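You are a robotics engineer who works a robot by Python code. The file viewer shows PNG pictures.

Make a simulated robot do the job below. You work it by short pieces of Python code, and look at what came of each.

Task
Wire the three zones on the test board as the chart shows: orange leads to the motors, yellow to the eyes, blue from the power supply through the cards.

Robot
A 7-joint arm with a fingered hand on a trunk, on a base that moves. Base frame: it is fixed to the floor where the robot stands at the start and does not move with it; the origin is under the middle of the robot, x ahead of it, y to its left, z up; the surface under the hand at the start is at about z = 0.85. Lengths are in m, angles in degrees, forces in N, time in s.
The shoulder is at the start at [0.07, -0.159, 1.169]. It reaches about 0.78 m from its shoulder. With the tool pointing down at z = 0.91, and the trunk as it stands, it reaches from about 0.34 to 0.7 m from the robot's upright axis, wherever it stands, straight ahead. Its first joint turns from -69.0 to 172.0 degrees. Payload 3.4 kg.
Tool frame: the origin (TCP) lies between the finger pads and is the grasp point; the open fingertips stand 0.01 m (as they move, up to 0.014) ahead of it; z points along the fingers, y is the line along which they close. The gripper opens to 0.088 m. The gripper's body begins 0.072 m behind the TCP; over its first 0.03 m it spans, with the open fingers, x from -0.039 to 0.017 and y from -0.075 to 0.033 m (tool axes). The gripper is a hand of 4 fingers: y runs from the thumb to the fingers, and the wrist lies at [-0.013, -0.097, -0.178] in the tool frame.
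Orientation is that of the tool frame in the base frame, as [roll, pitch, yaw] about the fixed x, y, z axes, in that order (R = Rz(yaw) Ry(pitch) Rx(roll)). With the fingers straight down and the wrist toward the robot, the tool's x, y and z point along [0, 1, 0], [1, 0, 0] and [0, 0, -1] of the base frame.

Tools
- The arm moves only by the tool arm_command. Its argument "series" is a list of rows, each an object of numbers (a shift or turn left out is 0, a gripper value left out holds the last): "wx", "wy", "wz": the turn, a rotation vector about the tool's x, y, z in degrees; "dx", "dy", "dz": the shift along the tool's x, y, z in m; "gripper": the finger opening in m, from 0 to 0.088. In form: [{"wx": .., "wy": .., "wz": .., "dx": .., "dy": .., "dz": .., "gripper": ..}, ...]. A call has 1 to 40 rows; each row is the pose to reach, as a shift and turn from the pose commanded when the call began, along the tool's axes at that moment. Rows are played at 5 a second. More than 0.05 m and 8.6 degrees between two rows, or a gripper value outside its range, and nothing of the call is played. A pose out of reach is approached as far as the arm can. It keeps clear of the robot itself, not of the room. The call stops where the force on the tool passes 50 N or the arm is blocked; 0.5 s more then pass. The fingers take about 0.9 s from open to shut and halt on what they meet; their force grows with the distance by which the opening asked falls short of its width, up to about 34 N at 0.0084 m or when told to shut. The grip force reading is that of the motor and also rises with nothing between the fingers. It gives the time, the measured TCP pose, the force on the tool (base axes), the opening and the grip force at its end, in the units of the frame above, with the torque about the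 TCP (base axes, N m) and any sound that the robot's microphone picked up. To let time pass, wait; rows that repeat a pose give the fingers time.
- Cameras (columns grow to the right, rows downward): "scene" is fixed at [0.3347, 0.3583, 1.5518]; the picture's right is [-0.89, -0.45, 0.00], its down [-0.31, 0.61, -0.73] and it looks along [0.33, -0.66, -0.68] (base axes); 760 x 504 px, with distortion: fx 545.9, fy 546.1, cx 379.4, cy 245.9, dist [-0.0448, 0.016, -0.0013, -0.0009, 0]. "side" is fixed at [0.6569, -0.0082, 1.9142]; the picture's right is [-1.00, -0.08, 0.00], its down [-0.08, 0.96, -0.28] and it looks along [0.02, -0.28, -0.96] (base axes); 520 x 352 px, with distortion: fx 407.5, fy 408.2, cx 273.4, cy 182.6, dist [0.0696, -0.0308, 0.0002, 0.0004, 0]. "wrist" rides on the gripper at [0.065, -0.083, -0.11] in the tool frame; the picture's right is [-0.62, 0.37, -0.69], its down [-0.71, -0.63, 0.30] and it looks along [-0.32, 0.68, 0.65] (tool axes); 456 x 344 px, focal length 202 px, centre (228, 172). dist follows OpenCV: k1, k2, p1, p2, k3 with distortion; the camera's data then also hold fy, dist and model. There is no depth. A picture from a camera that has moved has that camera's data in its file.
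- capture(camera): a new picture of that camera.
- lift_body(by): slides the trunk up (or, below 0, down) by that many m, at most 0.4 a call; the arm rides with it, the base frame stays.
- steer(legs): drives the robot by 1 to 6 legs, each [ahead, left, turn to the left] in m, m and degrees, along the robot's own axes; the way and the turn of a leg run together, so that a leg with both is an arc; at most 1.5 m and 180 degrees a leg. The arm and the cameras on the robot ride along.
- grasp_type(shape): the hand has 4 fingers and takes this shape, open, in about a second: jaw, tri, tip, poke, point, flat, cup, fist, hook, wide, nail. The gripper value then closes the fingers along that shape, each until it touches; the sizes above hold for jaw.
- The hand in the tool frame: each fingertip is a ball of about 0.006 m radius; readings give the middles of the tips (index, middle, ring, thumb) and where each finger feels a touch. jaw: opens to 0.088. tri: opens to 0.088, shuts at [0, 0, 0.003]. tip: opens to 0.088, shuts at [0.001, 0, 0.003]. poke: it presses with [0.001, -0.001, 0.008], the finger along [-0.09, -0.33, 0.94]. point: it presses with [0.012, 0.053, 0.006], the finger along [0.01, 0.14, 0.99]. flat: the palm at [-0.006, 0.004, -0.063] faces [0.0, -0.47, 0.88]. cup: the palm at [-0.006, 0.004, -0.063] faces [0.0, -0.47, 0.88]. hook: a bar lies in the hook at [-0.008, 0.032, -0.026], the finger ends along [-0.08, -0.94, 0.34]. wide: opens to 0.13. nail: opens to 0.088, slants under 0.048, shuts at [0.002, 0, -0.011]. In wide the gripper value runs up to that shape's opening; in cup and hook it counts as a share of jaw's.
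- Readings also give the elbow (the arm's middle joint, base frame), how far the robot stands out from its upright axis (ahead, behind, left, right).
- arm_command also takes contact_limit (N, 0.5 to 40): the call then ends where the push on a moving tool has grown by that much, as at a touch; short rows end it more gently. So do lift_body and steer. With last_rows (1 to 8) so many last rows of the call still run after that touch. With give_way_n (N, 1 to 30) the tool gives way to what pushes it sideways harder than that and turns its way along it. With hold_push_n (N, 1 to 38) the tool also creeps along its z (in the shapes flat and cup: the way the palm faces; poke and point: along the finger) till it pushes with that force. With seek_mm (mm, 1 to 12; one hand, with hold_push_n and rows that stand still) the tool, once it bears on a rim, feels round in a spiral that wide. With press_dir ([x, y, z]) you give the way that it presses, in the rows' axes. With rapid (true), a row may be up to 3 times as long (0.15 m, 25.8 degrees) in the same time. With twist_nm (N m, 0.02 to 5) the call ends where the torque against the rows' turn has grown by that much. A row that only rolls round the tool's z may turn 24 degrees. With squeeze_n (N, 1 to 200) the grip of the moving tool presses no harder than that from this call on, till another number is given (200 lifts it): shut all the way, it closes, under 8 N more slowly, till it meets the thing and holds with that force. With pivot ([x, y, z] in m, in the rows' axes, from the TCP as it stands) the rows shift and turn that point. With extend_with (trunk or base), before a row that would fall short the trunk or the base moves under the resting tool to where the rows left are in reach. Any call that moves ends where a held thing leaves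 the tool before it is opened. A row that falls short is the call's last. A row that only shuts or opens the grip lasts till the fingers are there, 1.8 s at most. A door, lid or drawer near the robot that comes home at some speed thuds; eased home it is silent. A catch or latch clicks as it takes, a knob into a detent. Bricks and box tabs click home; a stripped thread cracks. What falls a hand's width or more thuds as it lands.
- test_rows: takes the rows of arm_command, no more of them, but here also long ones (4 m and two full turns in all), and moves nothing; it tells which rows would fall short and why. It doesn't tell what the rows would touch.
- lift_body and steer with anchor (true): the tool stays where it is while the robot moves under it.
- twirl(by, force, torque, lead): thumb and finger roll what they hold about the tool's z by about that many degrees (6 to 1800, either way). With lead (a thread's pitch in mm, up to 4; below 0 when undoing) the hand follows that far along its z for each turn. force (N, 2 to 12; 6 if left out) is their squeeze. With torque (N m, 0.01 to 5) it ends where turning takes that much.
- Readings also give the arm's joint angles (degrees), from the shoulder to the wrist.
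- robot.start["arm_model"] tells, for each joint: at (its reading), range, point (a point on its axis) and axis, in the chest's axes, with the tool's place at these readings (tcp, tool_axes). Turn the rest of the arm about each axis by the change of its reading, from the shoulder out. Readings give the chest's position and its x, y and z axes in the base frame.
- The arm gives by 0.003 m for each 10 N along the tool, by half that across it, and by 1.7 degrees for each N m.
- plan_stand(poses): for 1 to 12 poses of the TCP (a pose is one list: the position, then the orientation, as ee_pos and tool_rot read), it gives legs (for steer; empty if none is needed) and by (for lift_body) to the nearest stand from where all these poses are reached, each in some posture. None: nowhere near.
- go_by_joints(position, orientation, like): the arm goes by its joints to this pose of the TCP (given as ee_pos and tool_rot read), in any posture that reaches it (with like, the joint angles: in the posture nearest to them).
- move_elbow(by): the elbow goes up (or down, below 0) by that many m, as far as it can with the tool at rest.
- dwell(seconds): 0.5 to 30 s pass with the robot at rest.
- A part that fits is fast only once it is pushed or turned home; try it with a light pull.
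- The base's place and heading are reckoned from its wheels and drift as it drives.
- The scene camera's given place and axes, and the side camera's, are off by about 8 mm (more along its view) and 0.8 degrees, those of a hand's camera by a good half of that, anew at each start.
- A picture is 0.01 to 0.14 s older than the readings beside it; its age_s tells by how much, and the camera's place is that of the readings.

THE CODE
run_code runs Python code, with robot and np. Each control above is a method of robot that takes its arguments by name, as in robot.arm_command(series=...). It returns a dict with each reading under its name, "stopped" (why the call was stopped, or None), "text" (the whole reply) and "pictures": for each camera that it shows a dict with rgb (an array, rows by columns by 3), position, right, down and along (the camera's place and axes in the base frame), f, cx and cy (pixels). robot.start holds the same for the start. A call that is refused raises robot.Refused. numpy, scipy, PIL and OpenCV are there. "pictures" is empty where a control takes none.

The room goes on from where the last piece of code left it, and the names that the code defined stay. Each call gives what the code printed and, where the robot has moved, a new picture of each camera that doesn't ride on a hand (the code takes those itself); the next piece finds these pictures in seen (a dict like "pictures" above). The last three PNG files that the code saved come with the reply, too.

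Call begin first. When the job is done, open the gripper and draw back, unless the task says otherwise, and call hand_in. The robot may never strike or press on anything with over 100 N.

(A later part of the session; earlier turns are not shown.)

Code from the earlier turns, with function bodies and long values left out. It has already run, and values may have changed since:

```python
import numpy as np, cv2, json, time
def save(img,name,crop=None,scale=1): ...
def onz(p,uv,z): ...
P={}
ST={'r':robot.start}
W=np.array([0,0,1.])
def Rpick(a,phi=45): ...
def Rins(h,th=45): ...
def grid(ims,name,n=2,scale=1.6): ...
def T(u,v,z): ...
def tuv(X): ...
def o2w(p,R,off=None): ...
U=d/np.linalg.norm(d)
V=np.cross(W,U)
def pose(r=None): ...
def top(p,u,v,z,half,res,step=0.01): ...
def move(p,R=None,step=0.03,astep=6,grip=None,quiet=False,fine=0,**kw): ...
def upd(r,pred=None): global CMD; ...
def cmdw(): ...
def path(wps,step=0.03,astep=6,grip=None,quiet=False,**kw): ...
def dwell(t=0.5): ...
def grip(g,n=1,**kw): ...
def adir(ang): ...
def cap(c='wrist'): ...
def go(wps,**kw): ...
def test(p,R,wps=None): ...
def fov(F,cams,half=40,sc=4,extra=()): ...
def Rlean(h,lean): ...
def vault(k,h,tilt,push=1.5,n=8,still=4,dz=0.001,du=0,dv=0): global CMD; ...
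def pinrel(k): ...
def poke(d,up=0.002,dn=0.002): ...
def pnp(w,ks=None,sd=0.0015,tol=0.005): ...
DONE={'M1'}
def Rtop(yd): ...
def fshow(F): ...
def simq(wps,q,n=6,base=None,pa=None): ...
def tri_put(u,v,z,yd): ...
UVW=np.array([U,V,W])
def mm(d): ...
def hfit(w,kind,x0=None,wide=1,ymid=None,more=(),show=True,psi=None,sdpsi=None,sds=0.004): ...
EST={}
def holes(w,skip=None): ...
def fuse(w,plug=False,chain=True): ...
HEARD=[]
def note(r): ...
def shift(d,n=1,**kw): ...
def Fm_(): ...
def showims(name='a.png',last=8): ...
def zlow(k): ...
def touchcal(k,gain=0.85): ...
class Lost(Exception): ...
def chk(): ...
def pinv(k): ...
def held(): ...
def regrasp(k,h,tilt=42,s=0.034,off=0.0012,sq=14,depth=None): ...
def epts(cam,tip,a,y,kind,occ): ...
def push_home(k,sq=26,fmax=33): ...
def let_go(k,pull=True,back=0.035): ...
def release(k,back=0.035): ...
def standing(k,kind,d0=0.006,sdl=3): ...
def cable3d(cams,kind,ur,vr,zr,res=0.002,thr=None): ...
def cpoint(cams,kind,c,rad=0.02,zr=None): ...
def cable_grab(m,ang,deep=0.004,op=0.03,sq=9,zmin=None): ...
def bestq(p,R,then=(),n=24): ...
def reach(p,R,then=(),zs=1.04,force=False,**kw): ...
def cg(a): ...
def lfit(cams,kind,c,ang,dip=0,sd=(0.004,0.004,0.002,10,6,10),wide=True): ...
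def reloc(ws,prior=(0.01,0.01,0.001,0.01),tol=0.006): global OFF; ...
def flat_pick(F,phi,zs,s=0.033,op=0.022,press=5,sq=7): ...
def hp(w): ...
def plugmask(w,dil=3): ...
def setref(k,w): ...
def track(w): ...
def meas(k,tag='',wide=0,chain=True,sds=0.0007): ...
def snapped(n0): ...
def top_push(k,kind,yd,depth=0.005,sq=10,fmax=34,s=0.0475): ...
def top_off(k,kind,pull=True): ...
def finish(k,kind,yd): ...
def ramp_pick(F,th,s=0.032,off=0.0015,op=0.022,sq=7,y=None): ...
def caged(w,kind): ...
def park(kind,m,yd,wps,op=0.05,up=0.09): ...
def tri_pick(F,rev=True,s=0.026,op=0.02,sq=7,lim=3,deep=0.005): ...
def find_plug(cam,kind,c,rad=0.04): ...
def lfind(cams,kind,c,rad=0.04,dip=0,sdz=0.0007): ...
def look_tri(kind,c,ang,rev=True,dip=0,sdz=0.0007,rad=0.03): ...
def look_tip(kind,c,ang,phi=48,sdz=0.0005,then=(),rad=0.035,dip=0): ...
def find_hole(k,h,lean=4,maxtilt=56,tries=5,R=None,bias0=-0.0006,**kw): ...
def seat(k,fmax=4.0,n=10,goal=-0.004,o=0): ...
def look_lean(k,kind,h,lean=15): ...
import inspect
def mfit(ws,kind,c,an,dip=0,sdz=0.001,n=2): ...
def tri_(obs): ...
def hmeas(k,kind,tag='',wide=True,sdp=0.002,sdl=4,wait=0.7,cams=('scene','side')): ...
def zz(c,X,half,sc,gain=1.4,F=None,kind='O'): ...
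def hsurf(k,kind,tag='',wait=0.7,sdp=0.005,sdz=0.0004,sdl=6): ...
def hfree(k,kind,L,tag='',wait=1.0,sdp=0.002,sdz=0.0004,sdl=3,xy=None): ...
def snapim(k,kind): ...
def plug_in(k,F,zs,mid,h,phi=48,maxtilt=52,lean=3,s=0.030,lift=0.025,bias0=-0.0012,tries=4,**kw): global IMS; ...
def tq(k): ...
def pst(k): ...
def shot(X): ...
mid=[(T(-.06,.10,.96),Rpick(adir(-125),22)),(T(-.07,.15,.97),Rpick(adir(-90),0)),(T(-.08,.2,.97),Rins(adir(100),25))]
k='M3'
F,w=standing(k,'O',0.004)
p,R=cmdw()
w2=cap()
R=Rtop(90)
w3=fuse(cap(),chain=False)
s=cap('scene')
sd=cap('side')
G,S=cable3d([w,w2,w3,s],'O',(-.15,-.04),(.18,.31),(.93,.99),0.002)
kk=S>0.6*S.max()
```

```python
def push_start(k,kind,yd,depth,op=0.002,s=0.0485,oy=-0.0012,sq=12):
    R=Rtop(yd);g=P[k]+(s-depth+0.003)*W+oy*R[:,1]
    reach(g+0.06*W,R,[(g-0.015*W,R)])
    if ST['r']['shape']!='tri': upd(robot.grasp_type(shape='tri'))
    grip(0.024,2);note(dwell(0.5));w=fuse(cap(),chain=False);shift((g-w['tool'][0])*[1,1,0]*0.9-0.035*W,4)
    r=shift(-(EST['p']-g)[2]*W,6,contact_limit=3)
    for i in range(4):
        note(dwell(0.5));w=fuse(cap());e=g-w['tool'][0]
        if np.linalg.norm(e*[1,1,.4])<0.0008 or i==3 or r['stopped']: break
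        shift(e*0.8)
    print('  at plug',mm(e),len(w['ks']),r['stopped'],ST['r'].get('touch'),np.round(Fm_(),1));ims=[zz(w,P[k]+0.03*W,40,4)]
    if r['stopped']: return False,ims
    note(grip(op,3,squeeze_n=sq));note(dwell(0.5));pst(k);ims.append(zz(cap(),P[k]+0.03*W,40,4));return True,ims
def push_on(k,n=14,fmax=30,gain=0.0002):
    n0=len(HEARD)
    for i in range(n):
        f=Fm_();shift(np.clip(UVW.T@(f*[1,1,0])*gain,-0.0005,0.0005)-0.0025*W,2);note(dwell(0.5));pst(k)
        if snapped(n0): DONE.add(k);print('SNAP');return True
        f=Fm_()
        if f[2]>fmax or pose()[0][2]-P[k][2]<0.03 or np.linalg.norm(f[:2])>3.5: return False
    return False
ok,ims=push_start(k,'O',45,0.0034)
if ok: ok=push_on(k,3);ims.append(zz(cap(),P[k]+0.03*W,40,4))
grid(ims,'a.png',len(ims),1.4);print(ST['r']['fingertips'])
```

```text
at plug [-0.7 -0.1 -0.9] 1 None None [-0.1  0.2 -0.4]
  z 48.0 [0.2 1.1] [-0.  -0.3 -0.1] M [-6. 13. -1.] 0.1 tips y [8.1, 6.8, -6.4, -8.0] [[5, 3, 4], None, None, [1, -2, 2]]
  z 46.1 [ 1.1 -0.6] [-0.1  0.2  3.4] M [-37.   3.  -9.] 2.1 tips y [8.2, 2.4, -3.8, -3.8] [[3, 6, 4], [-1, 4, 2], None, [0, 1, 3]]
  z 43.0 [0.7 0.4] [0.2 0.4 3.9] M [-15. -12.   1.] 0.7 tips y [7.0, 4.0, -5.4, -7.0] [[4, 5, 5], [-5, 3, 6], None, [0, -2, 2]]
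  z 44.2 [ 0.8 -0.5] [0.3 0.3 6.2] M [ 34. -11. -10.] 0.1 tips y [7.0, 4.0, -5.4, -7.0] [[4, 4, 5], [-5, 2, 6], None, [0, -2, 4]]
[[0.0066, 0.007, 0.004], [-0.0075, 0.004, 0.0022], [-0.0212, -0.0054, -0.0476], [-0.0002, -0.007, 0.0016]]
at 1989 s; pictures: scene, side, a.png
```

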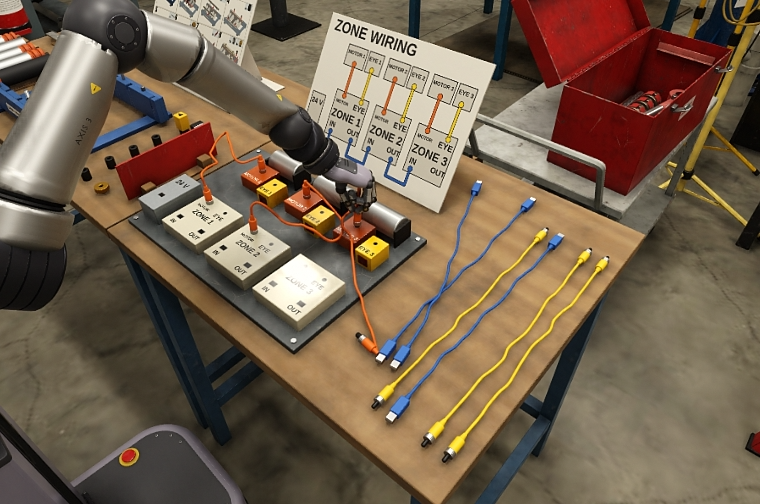

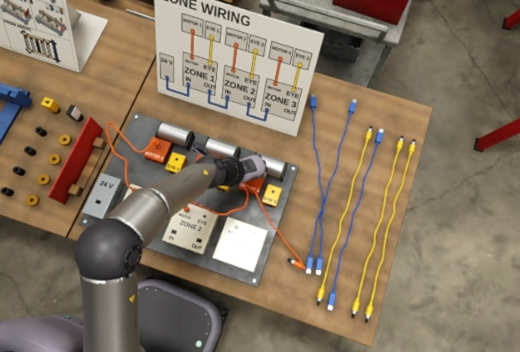

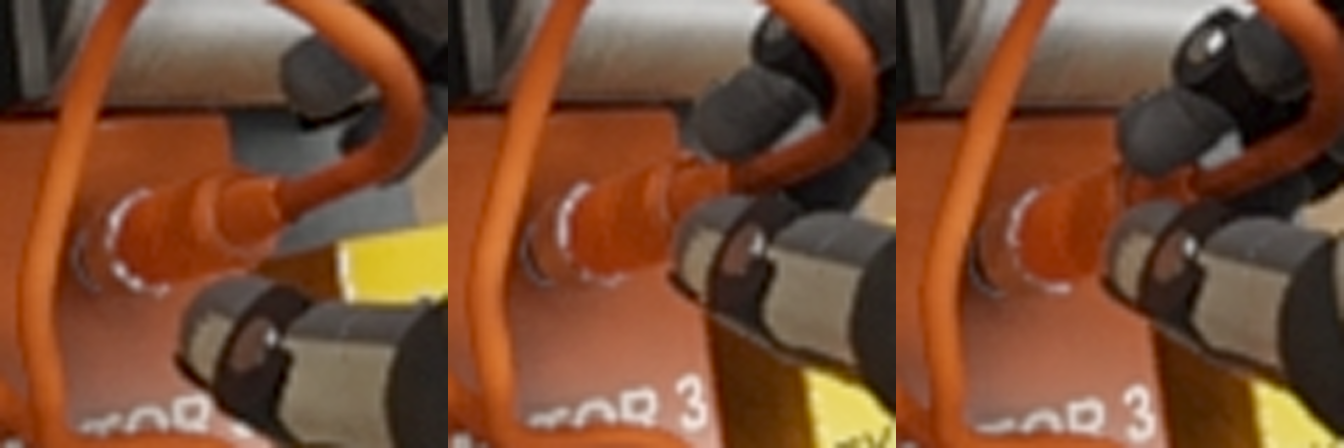

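```python
ok=push_on(k,12);ims=[zz(cap(),P[k]+0.03*W,40,4)]
if ok: ims.append(top_off(k,'O'))
grid([cv2.resize(i,(320,320)) for i in ims],'a.png',len(ims),1.4)
```

```text
z 42.2 [-0.2  0.5] [0.4 0.2 8.3] M [-41. -28.  10.] 0.5 tips y [7.0, 3.6, -5.4, -7.0] [[5, 5, 6], [-5, 2, 6], None, [0, -3, 4]]
  z 40.8 [ 1.1 -0.3] [0.5 0.2 9.6] M [16. -8. -1.] 0.5 tips y [7.0, 2.9, -5.4, -7.0] [[5, 5, 6], [-5, 1, 7], None, [0, -3, 5]]
   HEARD snap
  z 36.9 [ 1.2 -0.3] [-0.4  0.2  9. ] M [ 42.  10. -10.] 0.4 tips y [7.0, 2.9, -5.4, -7.0] [[5, 5, 8], [-5, 1, 6], None, [0, -3, 5]]
SNAP
   pull [-0.3 -0.5 -4.4]
M3 tip [ 0.1 -0.  -7.8] top leans (u,v) [ 0.  -0.1] sc 47 sg [0.3 0.2 0.9 0.9 0.5 0.1]
at 2007 s; pictures: scene, side, a.png
```

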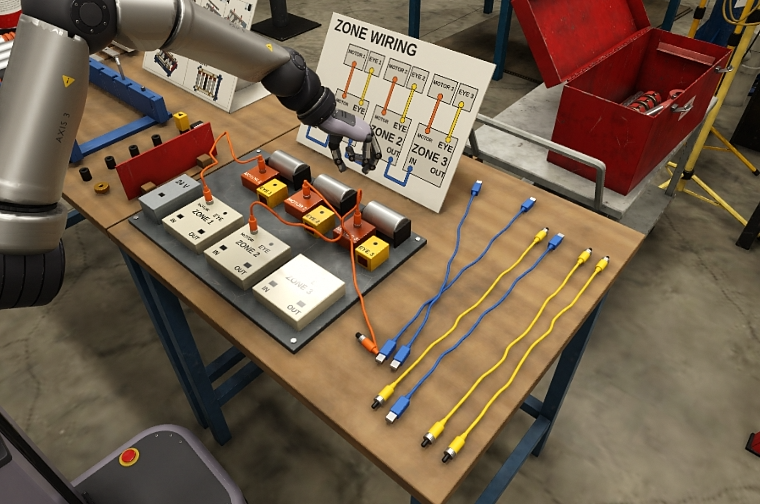

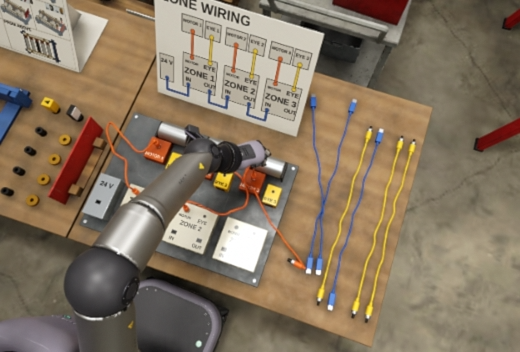

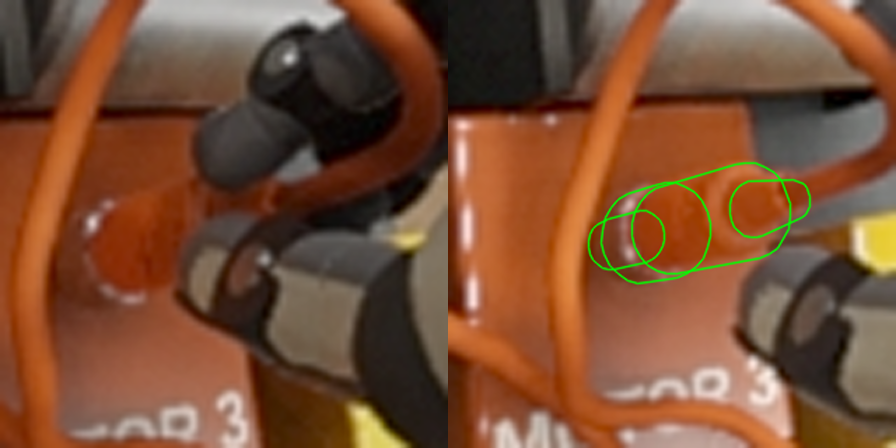

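```python
s=cap('scene');X=onz(s,np.array([368,345.]),0.8585) if 'z' in inspect.signature(onz).parameters or True else None;print(tuv(X))
R=Rtop(90);reach(T(.08,.07,.97),R,[(T(.08,.07,.86),R)],grip=0.022);dwell(0.5);w=fuse(cap(),chain=False);s=cap('scene')
grid([top(w,.08,.08,.8585,.08,.0003),top(s,.08,.08,.8585,.08,.0003)],'a.png',2,1.3)
F=lfind([w],'O',(.085,.07,.8588),0.03)
```

```text
[0.092  0.0732 0.8585]
found [318.048   0.089   0.074 174.   ]
O centre [0.0879 0.0746 0.8586] ang/dip [173.1  -0.3] y [ 0.12  0.99 -0.  ] sc 202 sg [0.3 0.4 0.7 1.  2.1 0.1]
at 2012 s; pictures: scene, side, a.png
```

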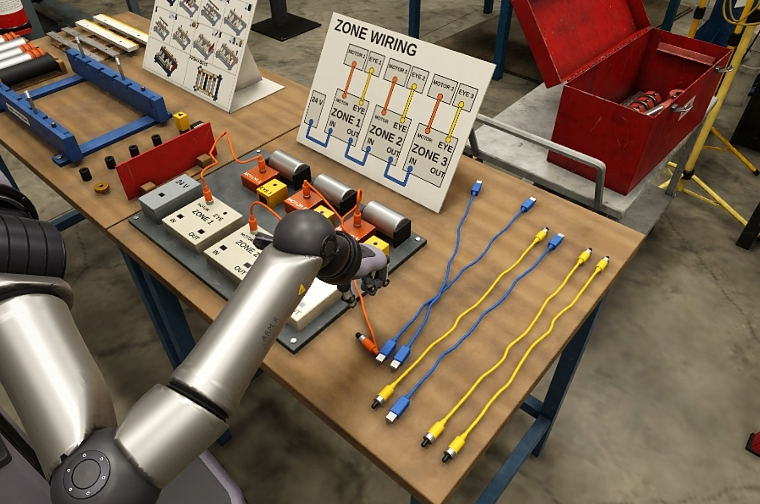

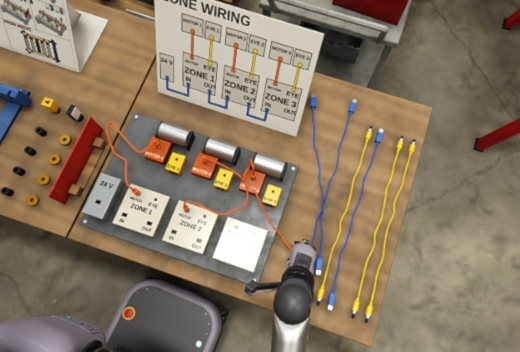

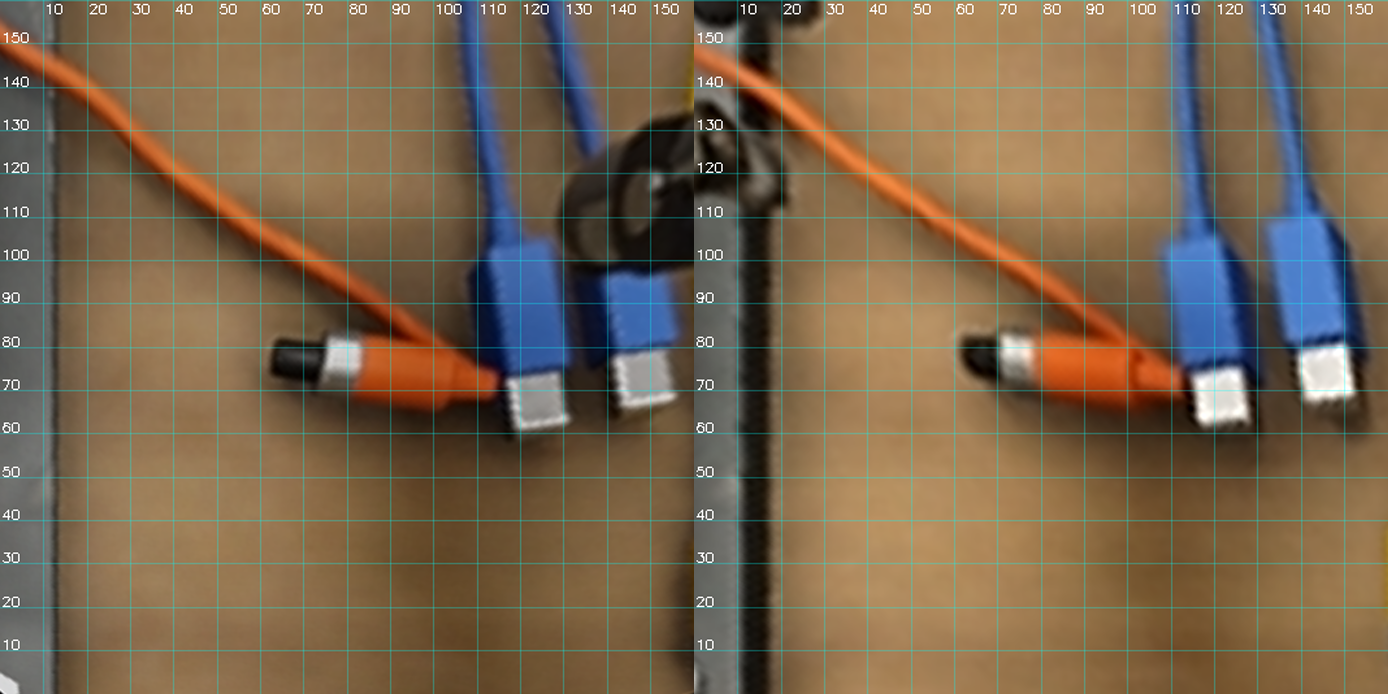

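```python
sd=cap('side');m,t=cpoint([w,s,sd],'O',(.045,.117,.862),0.012,(.852,.885))
an=np.degrees(np.arctan2(t[1],t[0]));yd=(an+90)%180;print(yd)
R=Rtop(yd);reach(T(m[0],m[1],.93),R,[(T(m[0],m[1],.86),R),(T(.03,.11,1.03),R)],grip=0.02)
dwell(0.5);w2=fuse(cap(),chain=False);m,t=cpoint([w,s,sd,w2],'O',m,0.01,(.852,.885))
print('elbow',tuv(o2w(np.array(ST['r']['elbow']),np.eye(3))[0]))
```

```text
cable at [0.0446 0.1167 0.8596] ang 143 slope -1 spread [1.1 5.1 8.5] max 1.06
53.09217900175449
cable at [0.0444 0.1166 0.86  ] ang 141 slope -8 spread [1.  5.5 7.3] max 1.00
elbow [ 0.1351 -0.2171  1.1614]
at 2014 s; pictures: scene, side
```

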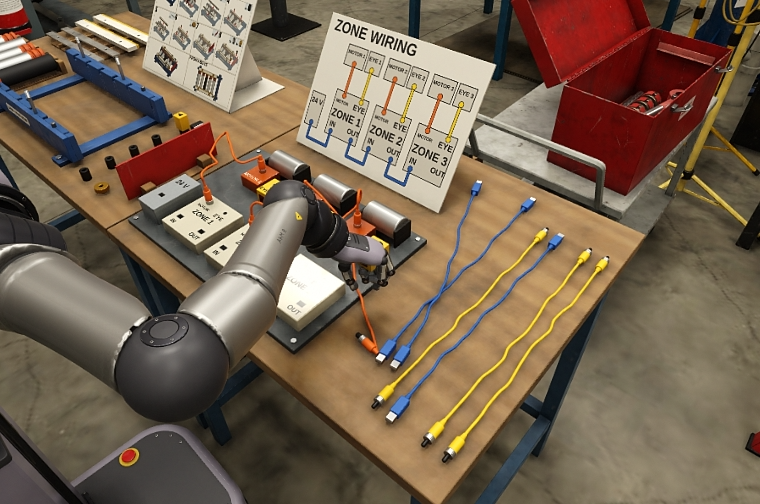

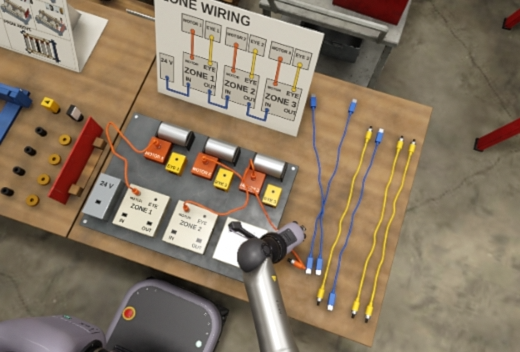

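```python
R,wg=cable_grab(m,53,deep=0.0005,op=0.02)
r=path([(T(.065,.10,.91),R),(T(.07,.10,.98),R),(T(.04,.10,1.05),Rtop(30))],step=0.02,contact_limit=3.5);dwell(0.5)
w=fuse(cap(),chain=False);print(caged(w,'O'))
print(test(None,None,[(T(-.04,.07,1.05),Rtop(0)),(T(-.035,.165,.905),Rtop(0))]))
grid([wg['rgb'],w['rgb']],'a.png',2,1.5)
```

```text
grab [0.0469 0.1161 0.8644] [None, [-0.0108, 0.004, 0.0117], None, None] 0.0
 t 2028.0 uvz [0.0393 0.0989 1.0469] Fuvw [-0.4 -0.2 -0.5] w 0.0 gf 8.8 q [ 143   75   49  122 -110  -98   96]   {}
104
every row is in reach
at 2029 s; pictures: scene, side, a.png
```

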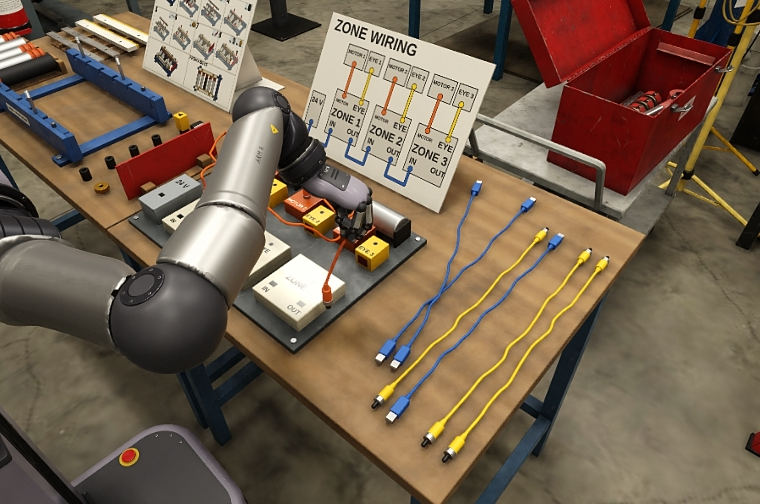

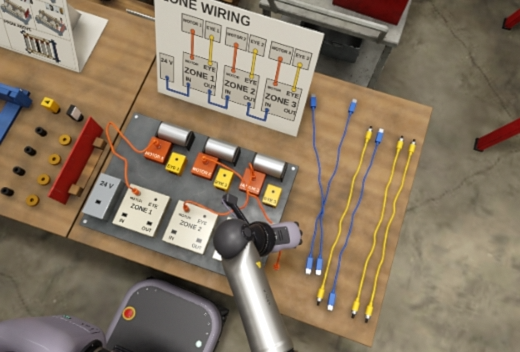

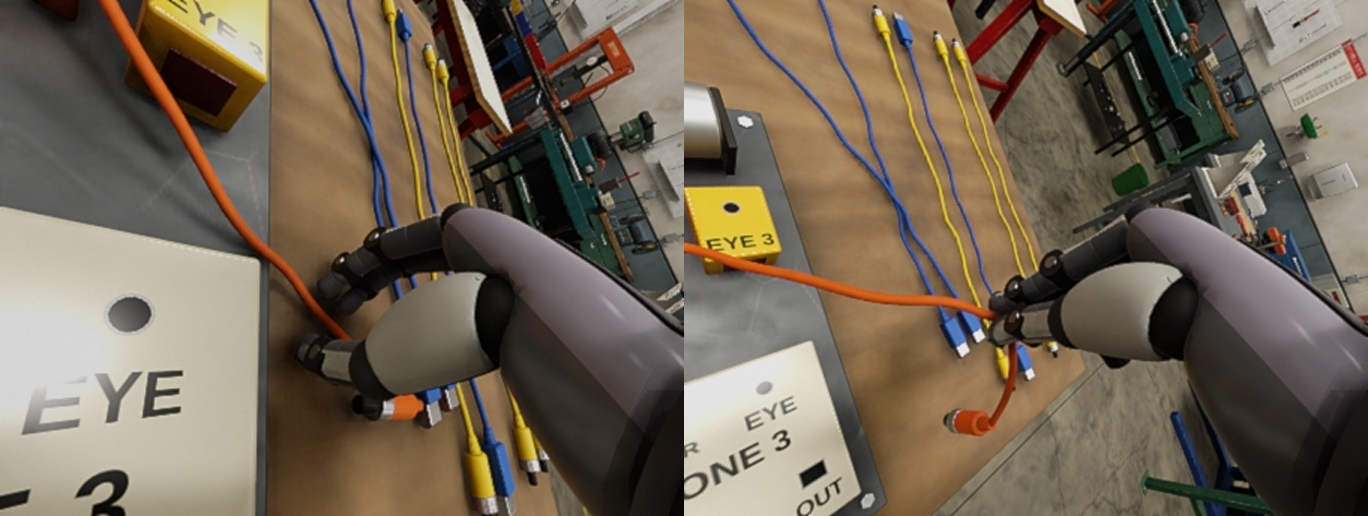

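```python
s=cap('scene');X=tri_([(w,(189,281)),(s,(327,294))]);p,R=w['tool'];tt=R.T@(X-0.027*W-p);print(tuv(X),mm(X-0.027*W-p),tt)
def lay(tip,ang,tt,R,Lc,zend=0.012,dang=0,n=5):
    # tip: where the tip touches down (world); ang: the way the plug shall point; tt: hanging tip in tool axes
    p0=tip-R@tt;h=-adir(ang+dang);d0=(p0-tip)@h;z0=(p0-tip)[2];lat=(p0-tip)-d0*h-z0*W;L=Lc+0.05
    wps=[(p0+0.012*W,R),(p0-0.002*W,R)]
    a0=np.arctan2(d0,z0);r0=np.hypot(d0,z0);a1=np.arccos(zend/L)
    for i in range(1,n+1):
        f=i/n;a=a0+(a1-a0)*f;r=r0+(L-r0)*f**2-0.006*np.sin(np.pi*f);wps.append((tip+h*r*np.sin(a)+W*r*np.cos(a)+lat*(1-f),R))
    return wps
R=Rtop(0);wps=lay(T(-.045,.04,.8912),-90,tt,R,0.078,zend=0.014)
print([tuv(p).tolist() for p,_ in wps])
go([(wps[0][0]+0.025*W,R),wps[0]],quiet=True,step=0.02);dwell(1.0);ims=[cap('scene')['rgb'][170:350,230:430]]
go(wps[1:4],quiet=True,step=0.01,contact_limit=4);ims.append(cap('scene')['rgb'][170:350,230:430])
go(wps[4:],quiet=True,step=0.01,contact_limit=3);dwell(0.5);ims.append(cap('scene')['rgb'][170:350,230:430]);w=fuse(cap(),chain=False)
grid(ims,'a.png',3,2.4);save(w['rgb'],'b.png',None,1.6)
```

```text
[0.0424 0.0421 0.967 ] [   4.6  -56.4 -105.5] [-0.0513 -0.0239  0.1055]
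[[-0.02107417008532686, 0.09130310910176764, 1.0086907924655442], [-0.02107417008532686, 0.09130310910176764, 0.9946907924655441], [-0.025859336068261494, 0.10951139978958795, 0.9818148928725283], [-0.03064450205119613, 0.12557951018515395, 0.9654640758475089], [-0.03542966803413071, 0.14058662816921141, 0.9478628387747302], [-0.04021483401706532, 0.15482509760677482, 0.9281468824099867], [-0.04499999999999992, 0.16723207142855137, 0.9052]]
at 2039 s; pictures: scene, side, a.png, b.png
```

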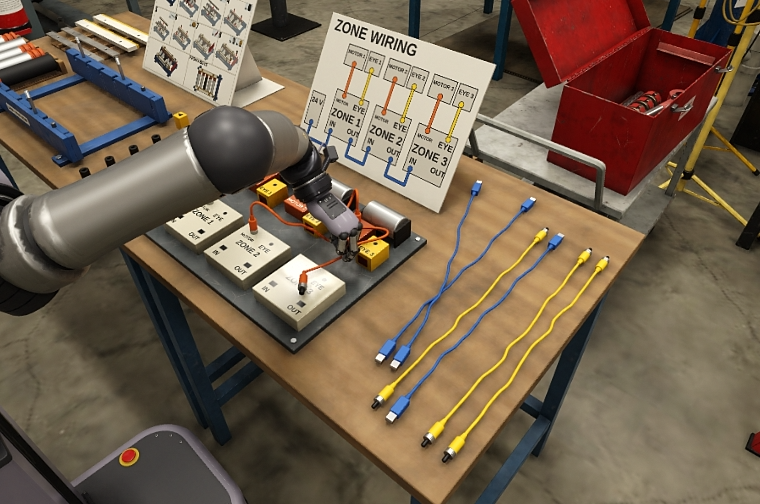

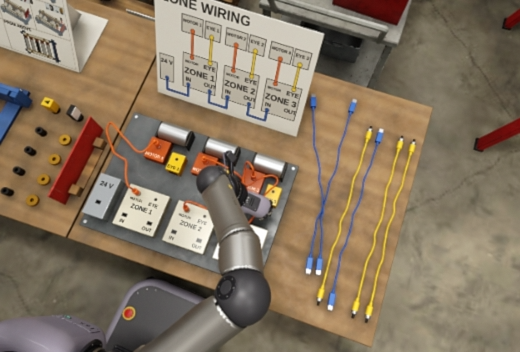

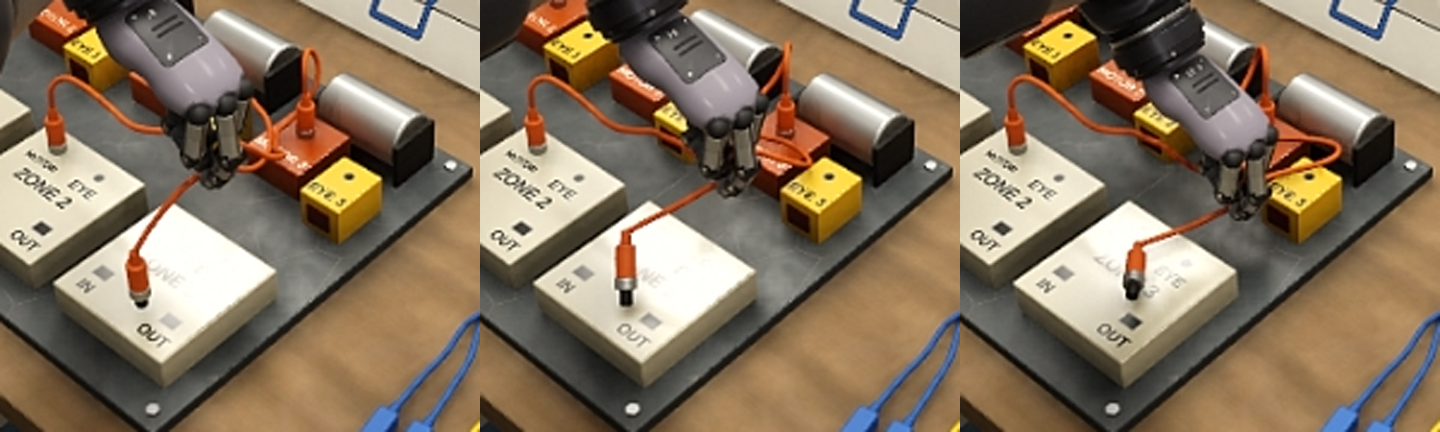

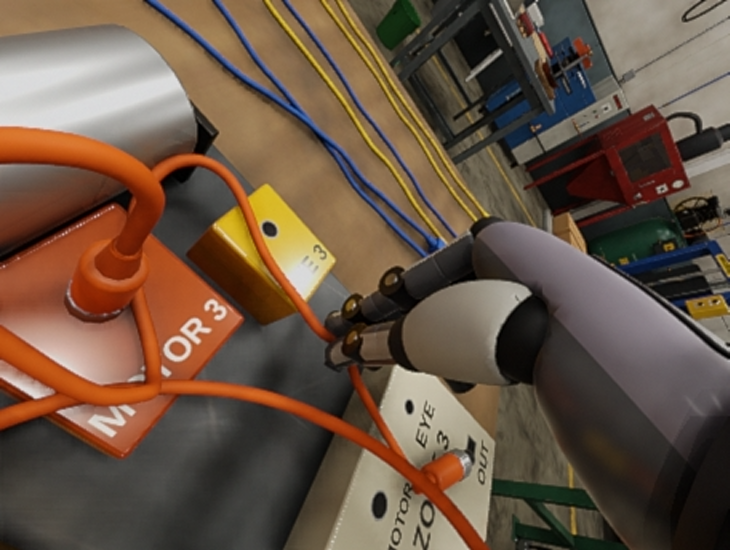

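```python
p,R=cmdw();move(p-0.008*W+0.004*V,R,step=0.004,quiet=True,contact_limit=3);note(grip(0.026,3));p,R=cmdw();move(p+0.09*W,R,step=0.015,quiet=True)
dwell(0.5);s=cap('scene');sd=cap('side');w=fuse(cap(),chain=False)
F=lfind([s],'O',(-.04,.065,.8987),0.035)
grid([top(s,-.05,.12,.8987,.12,.0005),cv2.resize(fov(F,[s]),(481,481))],'a.png',2,1.4)
```

```text
found [ 29.352  -0.02    0.093 258.   ]
O centre [-0.0119  0.092   0.8977] ang/dip [-106.9   -1.4] y [-0.96  0.29 -0.  ] sc 21 sg [1.6 1.1 0.7 3.5 3.5 0.1]
at 2044 s; pictures: scene, side, a.png
```

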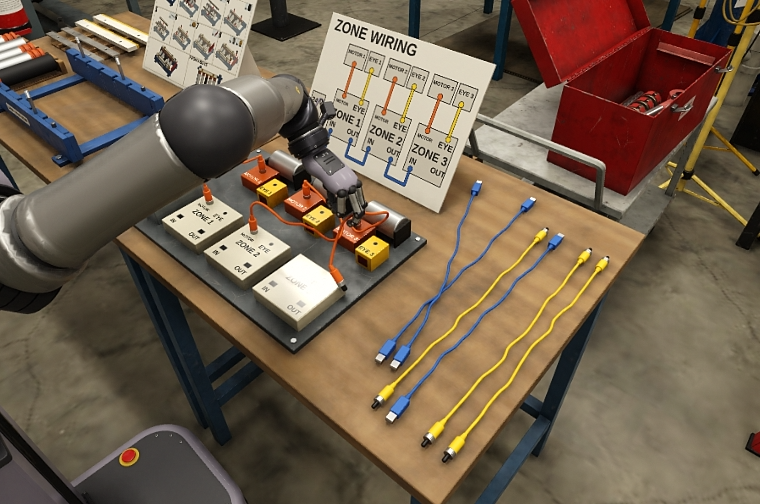

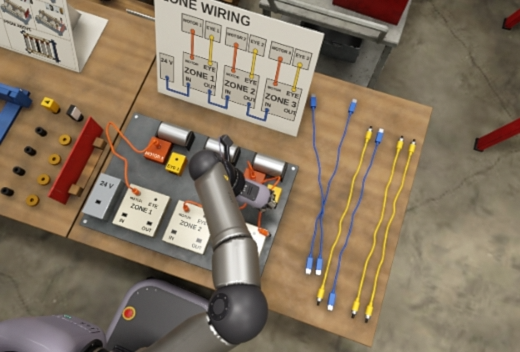

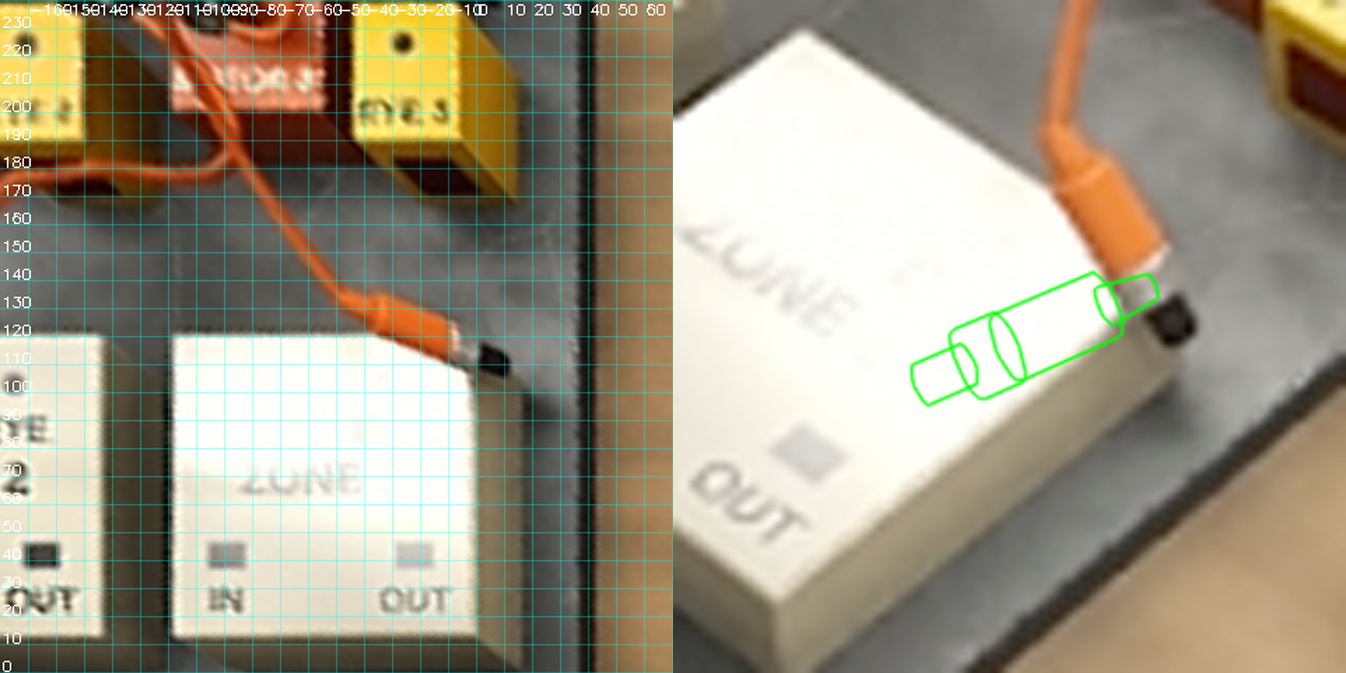

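```python
save(w['rgb'],'a.png',None,2.2);save(s['rgb'],'b.png',(280,160,420,310),6);print(ST['r']['fingertips'],ST['r'].get('touch'))
```

```text
[[0.0068, 0.0191, 0.0023], [-0.007, 0.0189, 0.0026], [-0.0206, -0.006, -0.0464], [-0.0002, -0.02, 0.0017]] None
at 2044 s; pictures: a.png, b.png
```

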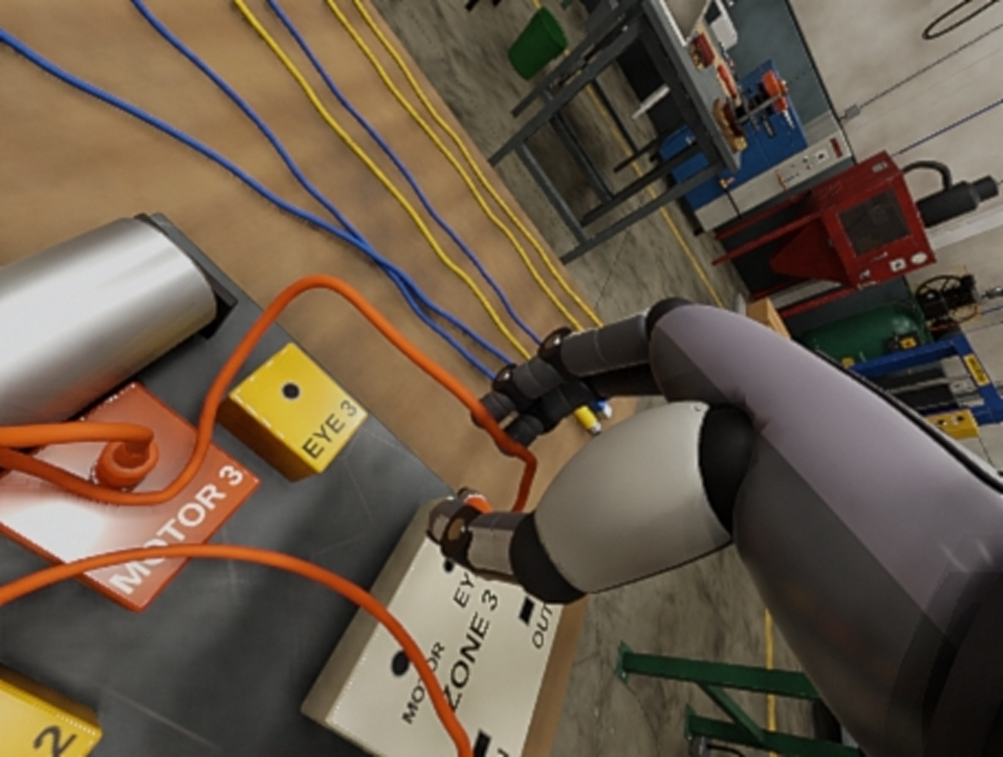

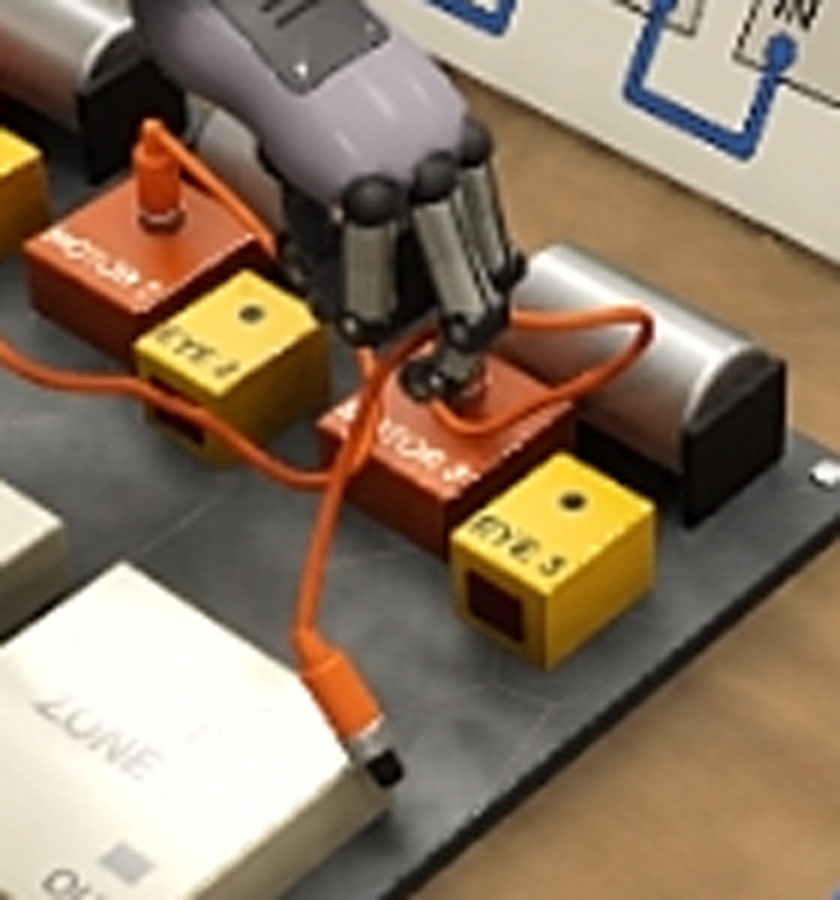

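```python
note(grip(0.0,3,squeeze_n=9));R=Rtop(0)
go([(T(-.045,.15,1.02),R),(T(-.04,.09,1.02),R)],quiet=True,step=0.015);dwell(1.0)
w=fuse(cap(),chain=False);s=cap('scene');save(w['rgb'],'a.png',None,1.6);save(s['rgb'],'b.png',(250,180,410,330),5)
```

```text
at 2050 s; pictures: scene, side, a.png, b.png
```

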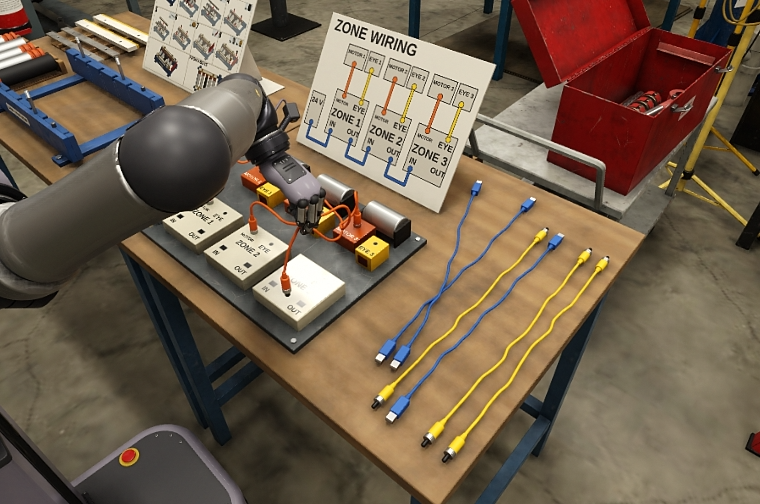

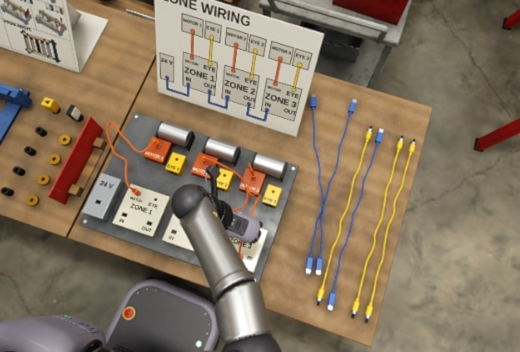

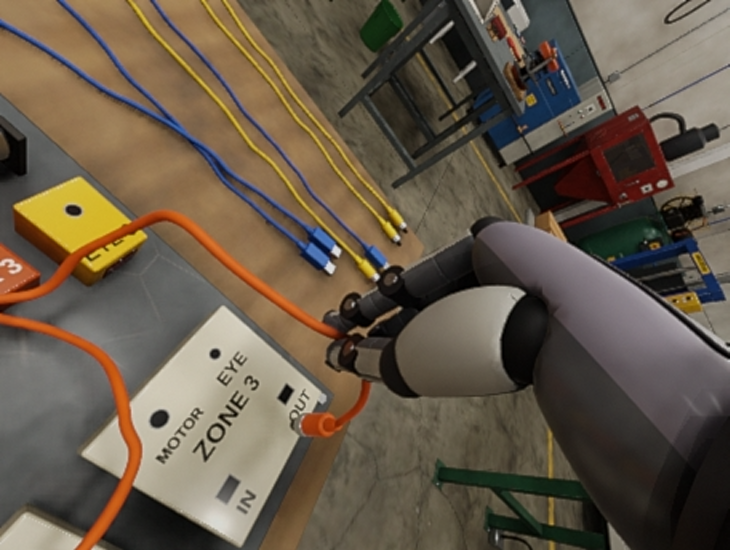

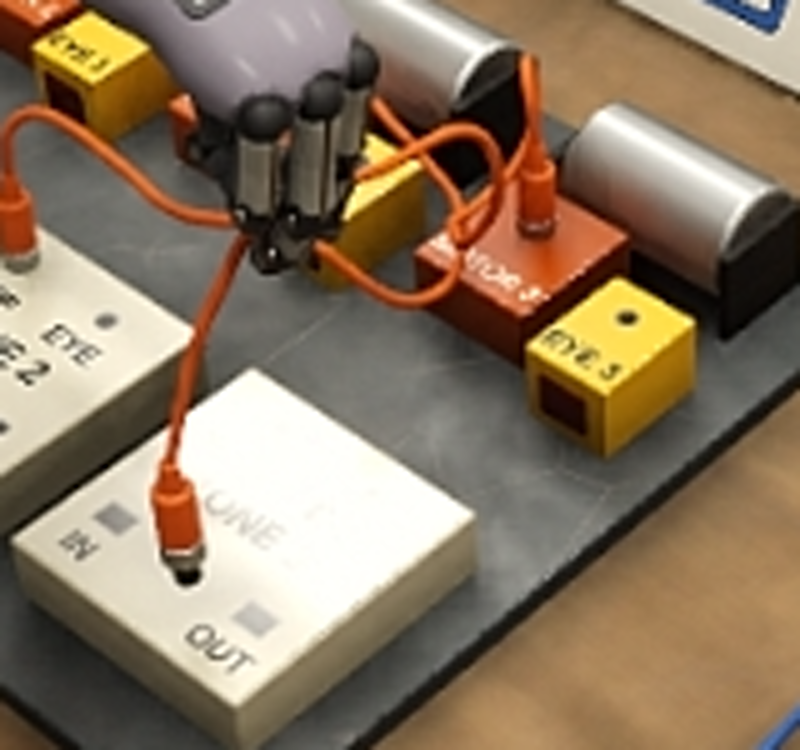

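```python
X=tri_([(w,(315/1.6,425/1.6)),(s,(250+178/5,180+515/5))]);p,R=w['tool'];tt=R.T@(X-0.027*W-p);print(tuv(X),mm(X-0.027*W-p),tt)
R=Rtop(0);wps=lay(T(-.055,.033,.8912),-90,tt,R,0.078,zend=0.008)
ims=[]
go(wps[:4],quiet=True,step=0.01,contact_limit=4);ims.append(cap('scene')['rgb'][170:350,230:430])
go(wps[4:],quiet=True,step=0.01,contact_limit=3);dwell(0.5);ims.append(cap('scene')['rgb'][170:350,230:430])
note(grip(0.055,4));shift(0.012*U+0.004*W,2);shift(0.03*W,5);dwell(0.5);ims.append(cap('scene')['rgb'][170:350,230:430]);w=fuse(cap(),chain=False)
grid(ims,'a.png',3,2.4);save(w['rgb'],'b.png',None,1.6)
```

```text
[-0.0465  0.036   0.9338] [  -5.4  -55.4 -113.3] [-0.0556 -0.0056  0.1132]
at 2063 s; pictures: scene, side, a.png, b.png
```

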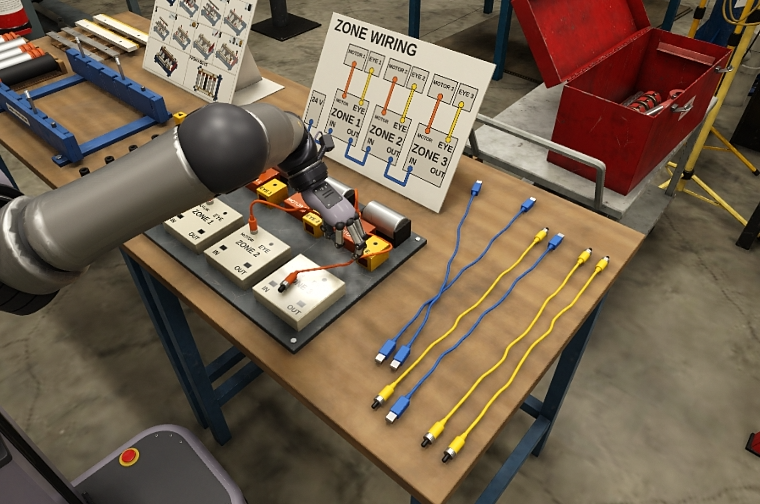

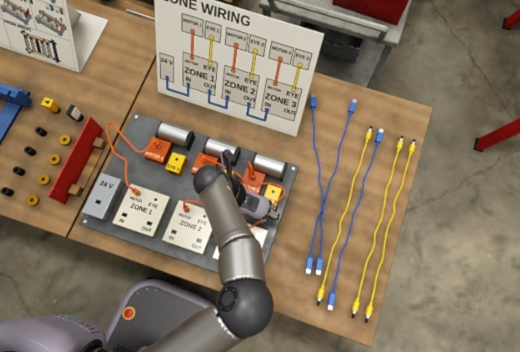

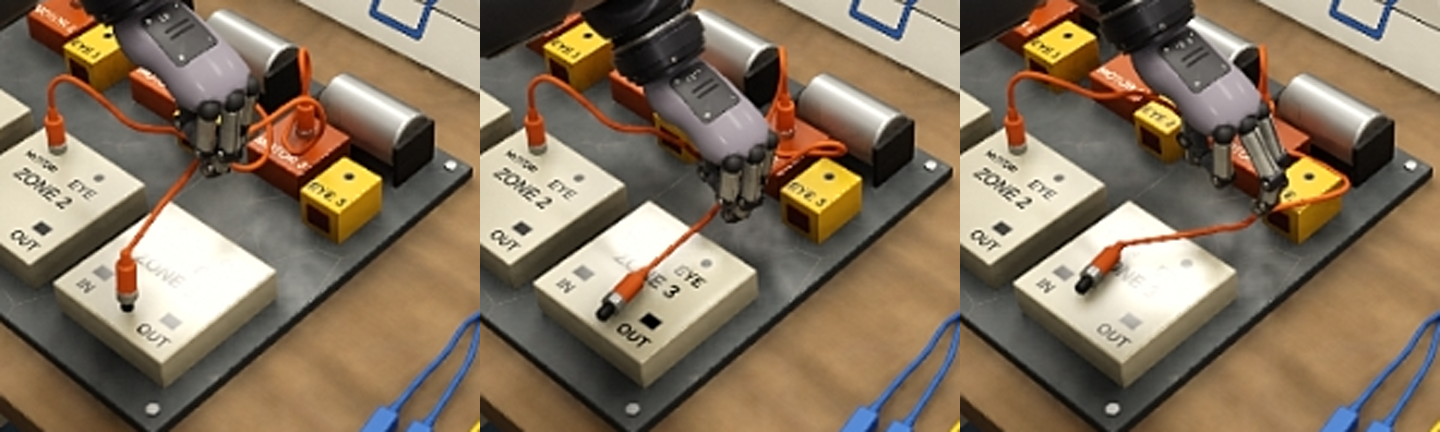

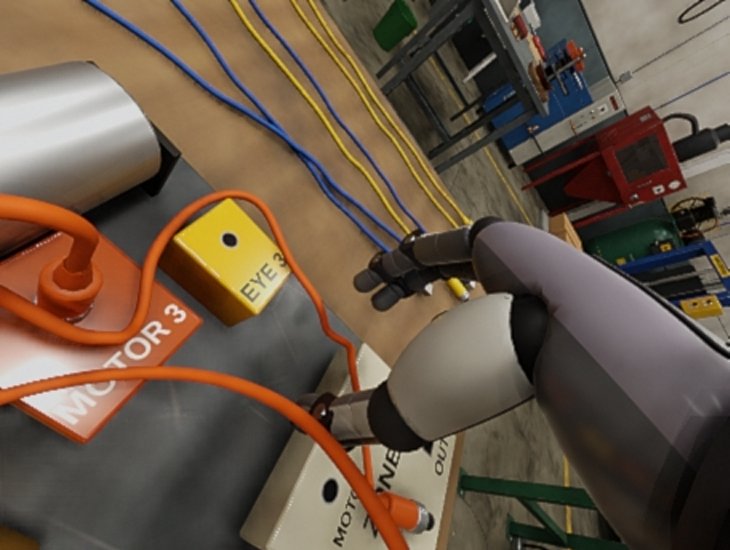

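```python
note(grip(0.03,3));shift(0.025*U+0.015*W,4);shift(0.02*U+0.07*W,5);dwell(0.5);w=fuse(cap(),chain=False);s=cap('scene')
save(w['rgb'],'b.png',None,1.6)
F=lfind([s],'O',(-.07,.06,.8987),0.03,5,0.001)
grid([fov(F,[s])],'a.png',1,1.4)
```

```text
found [330.79   -0.075   0.065 282.   ]
O centre [-0.0759  0.0641  0.8969] ang/dip [-78.4   0.8] y [-0.98 -0.2   0.  ] sc 374 sg [0.8 0.6 0.9 1.6 2.1 0.1]
at 2068 s; pictures: scene, side, b.png, a.png
```

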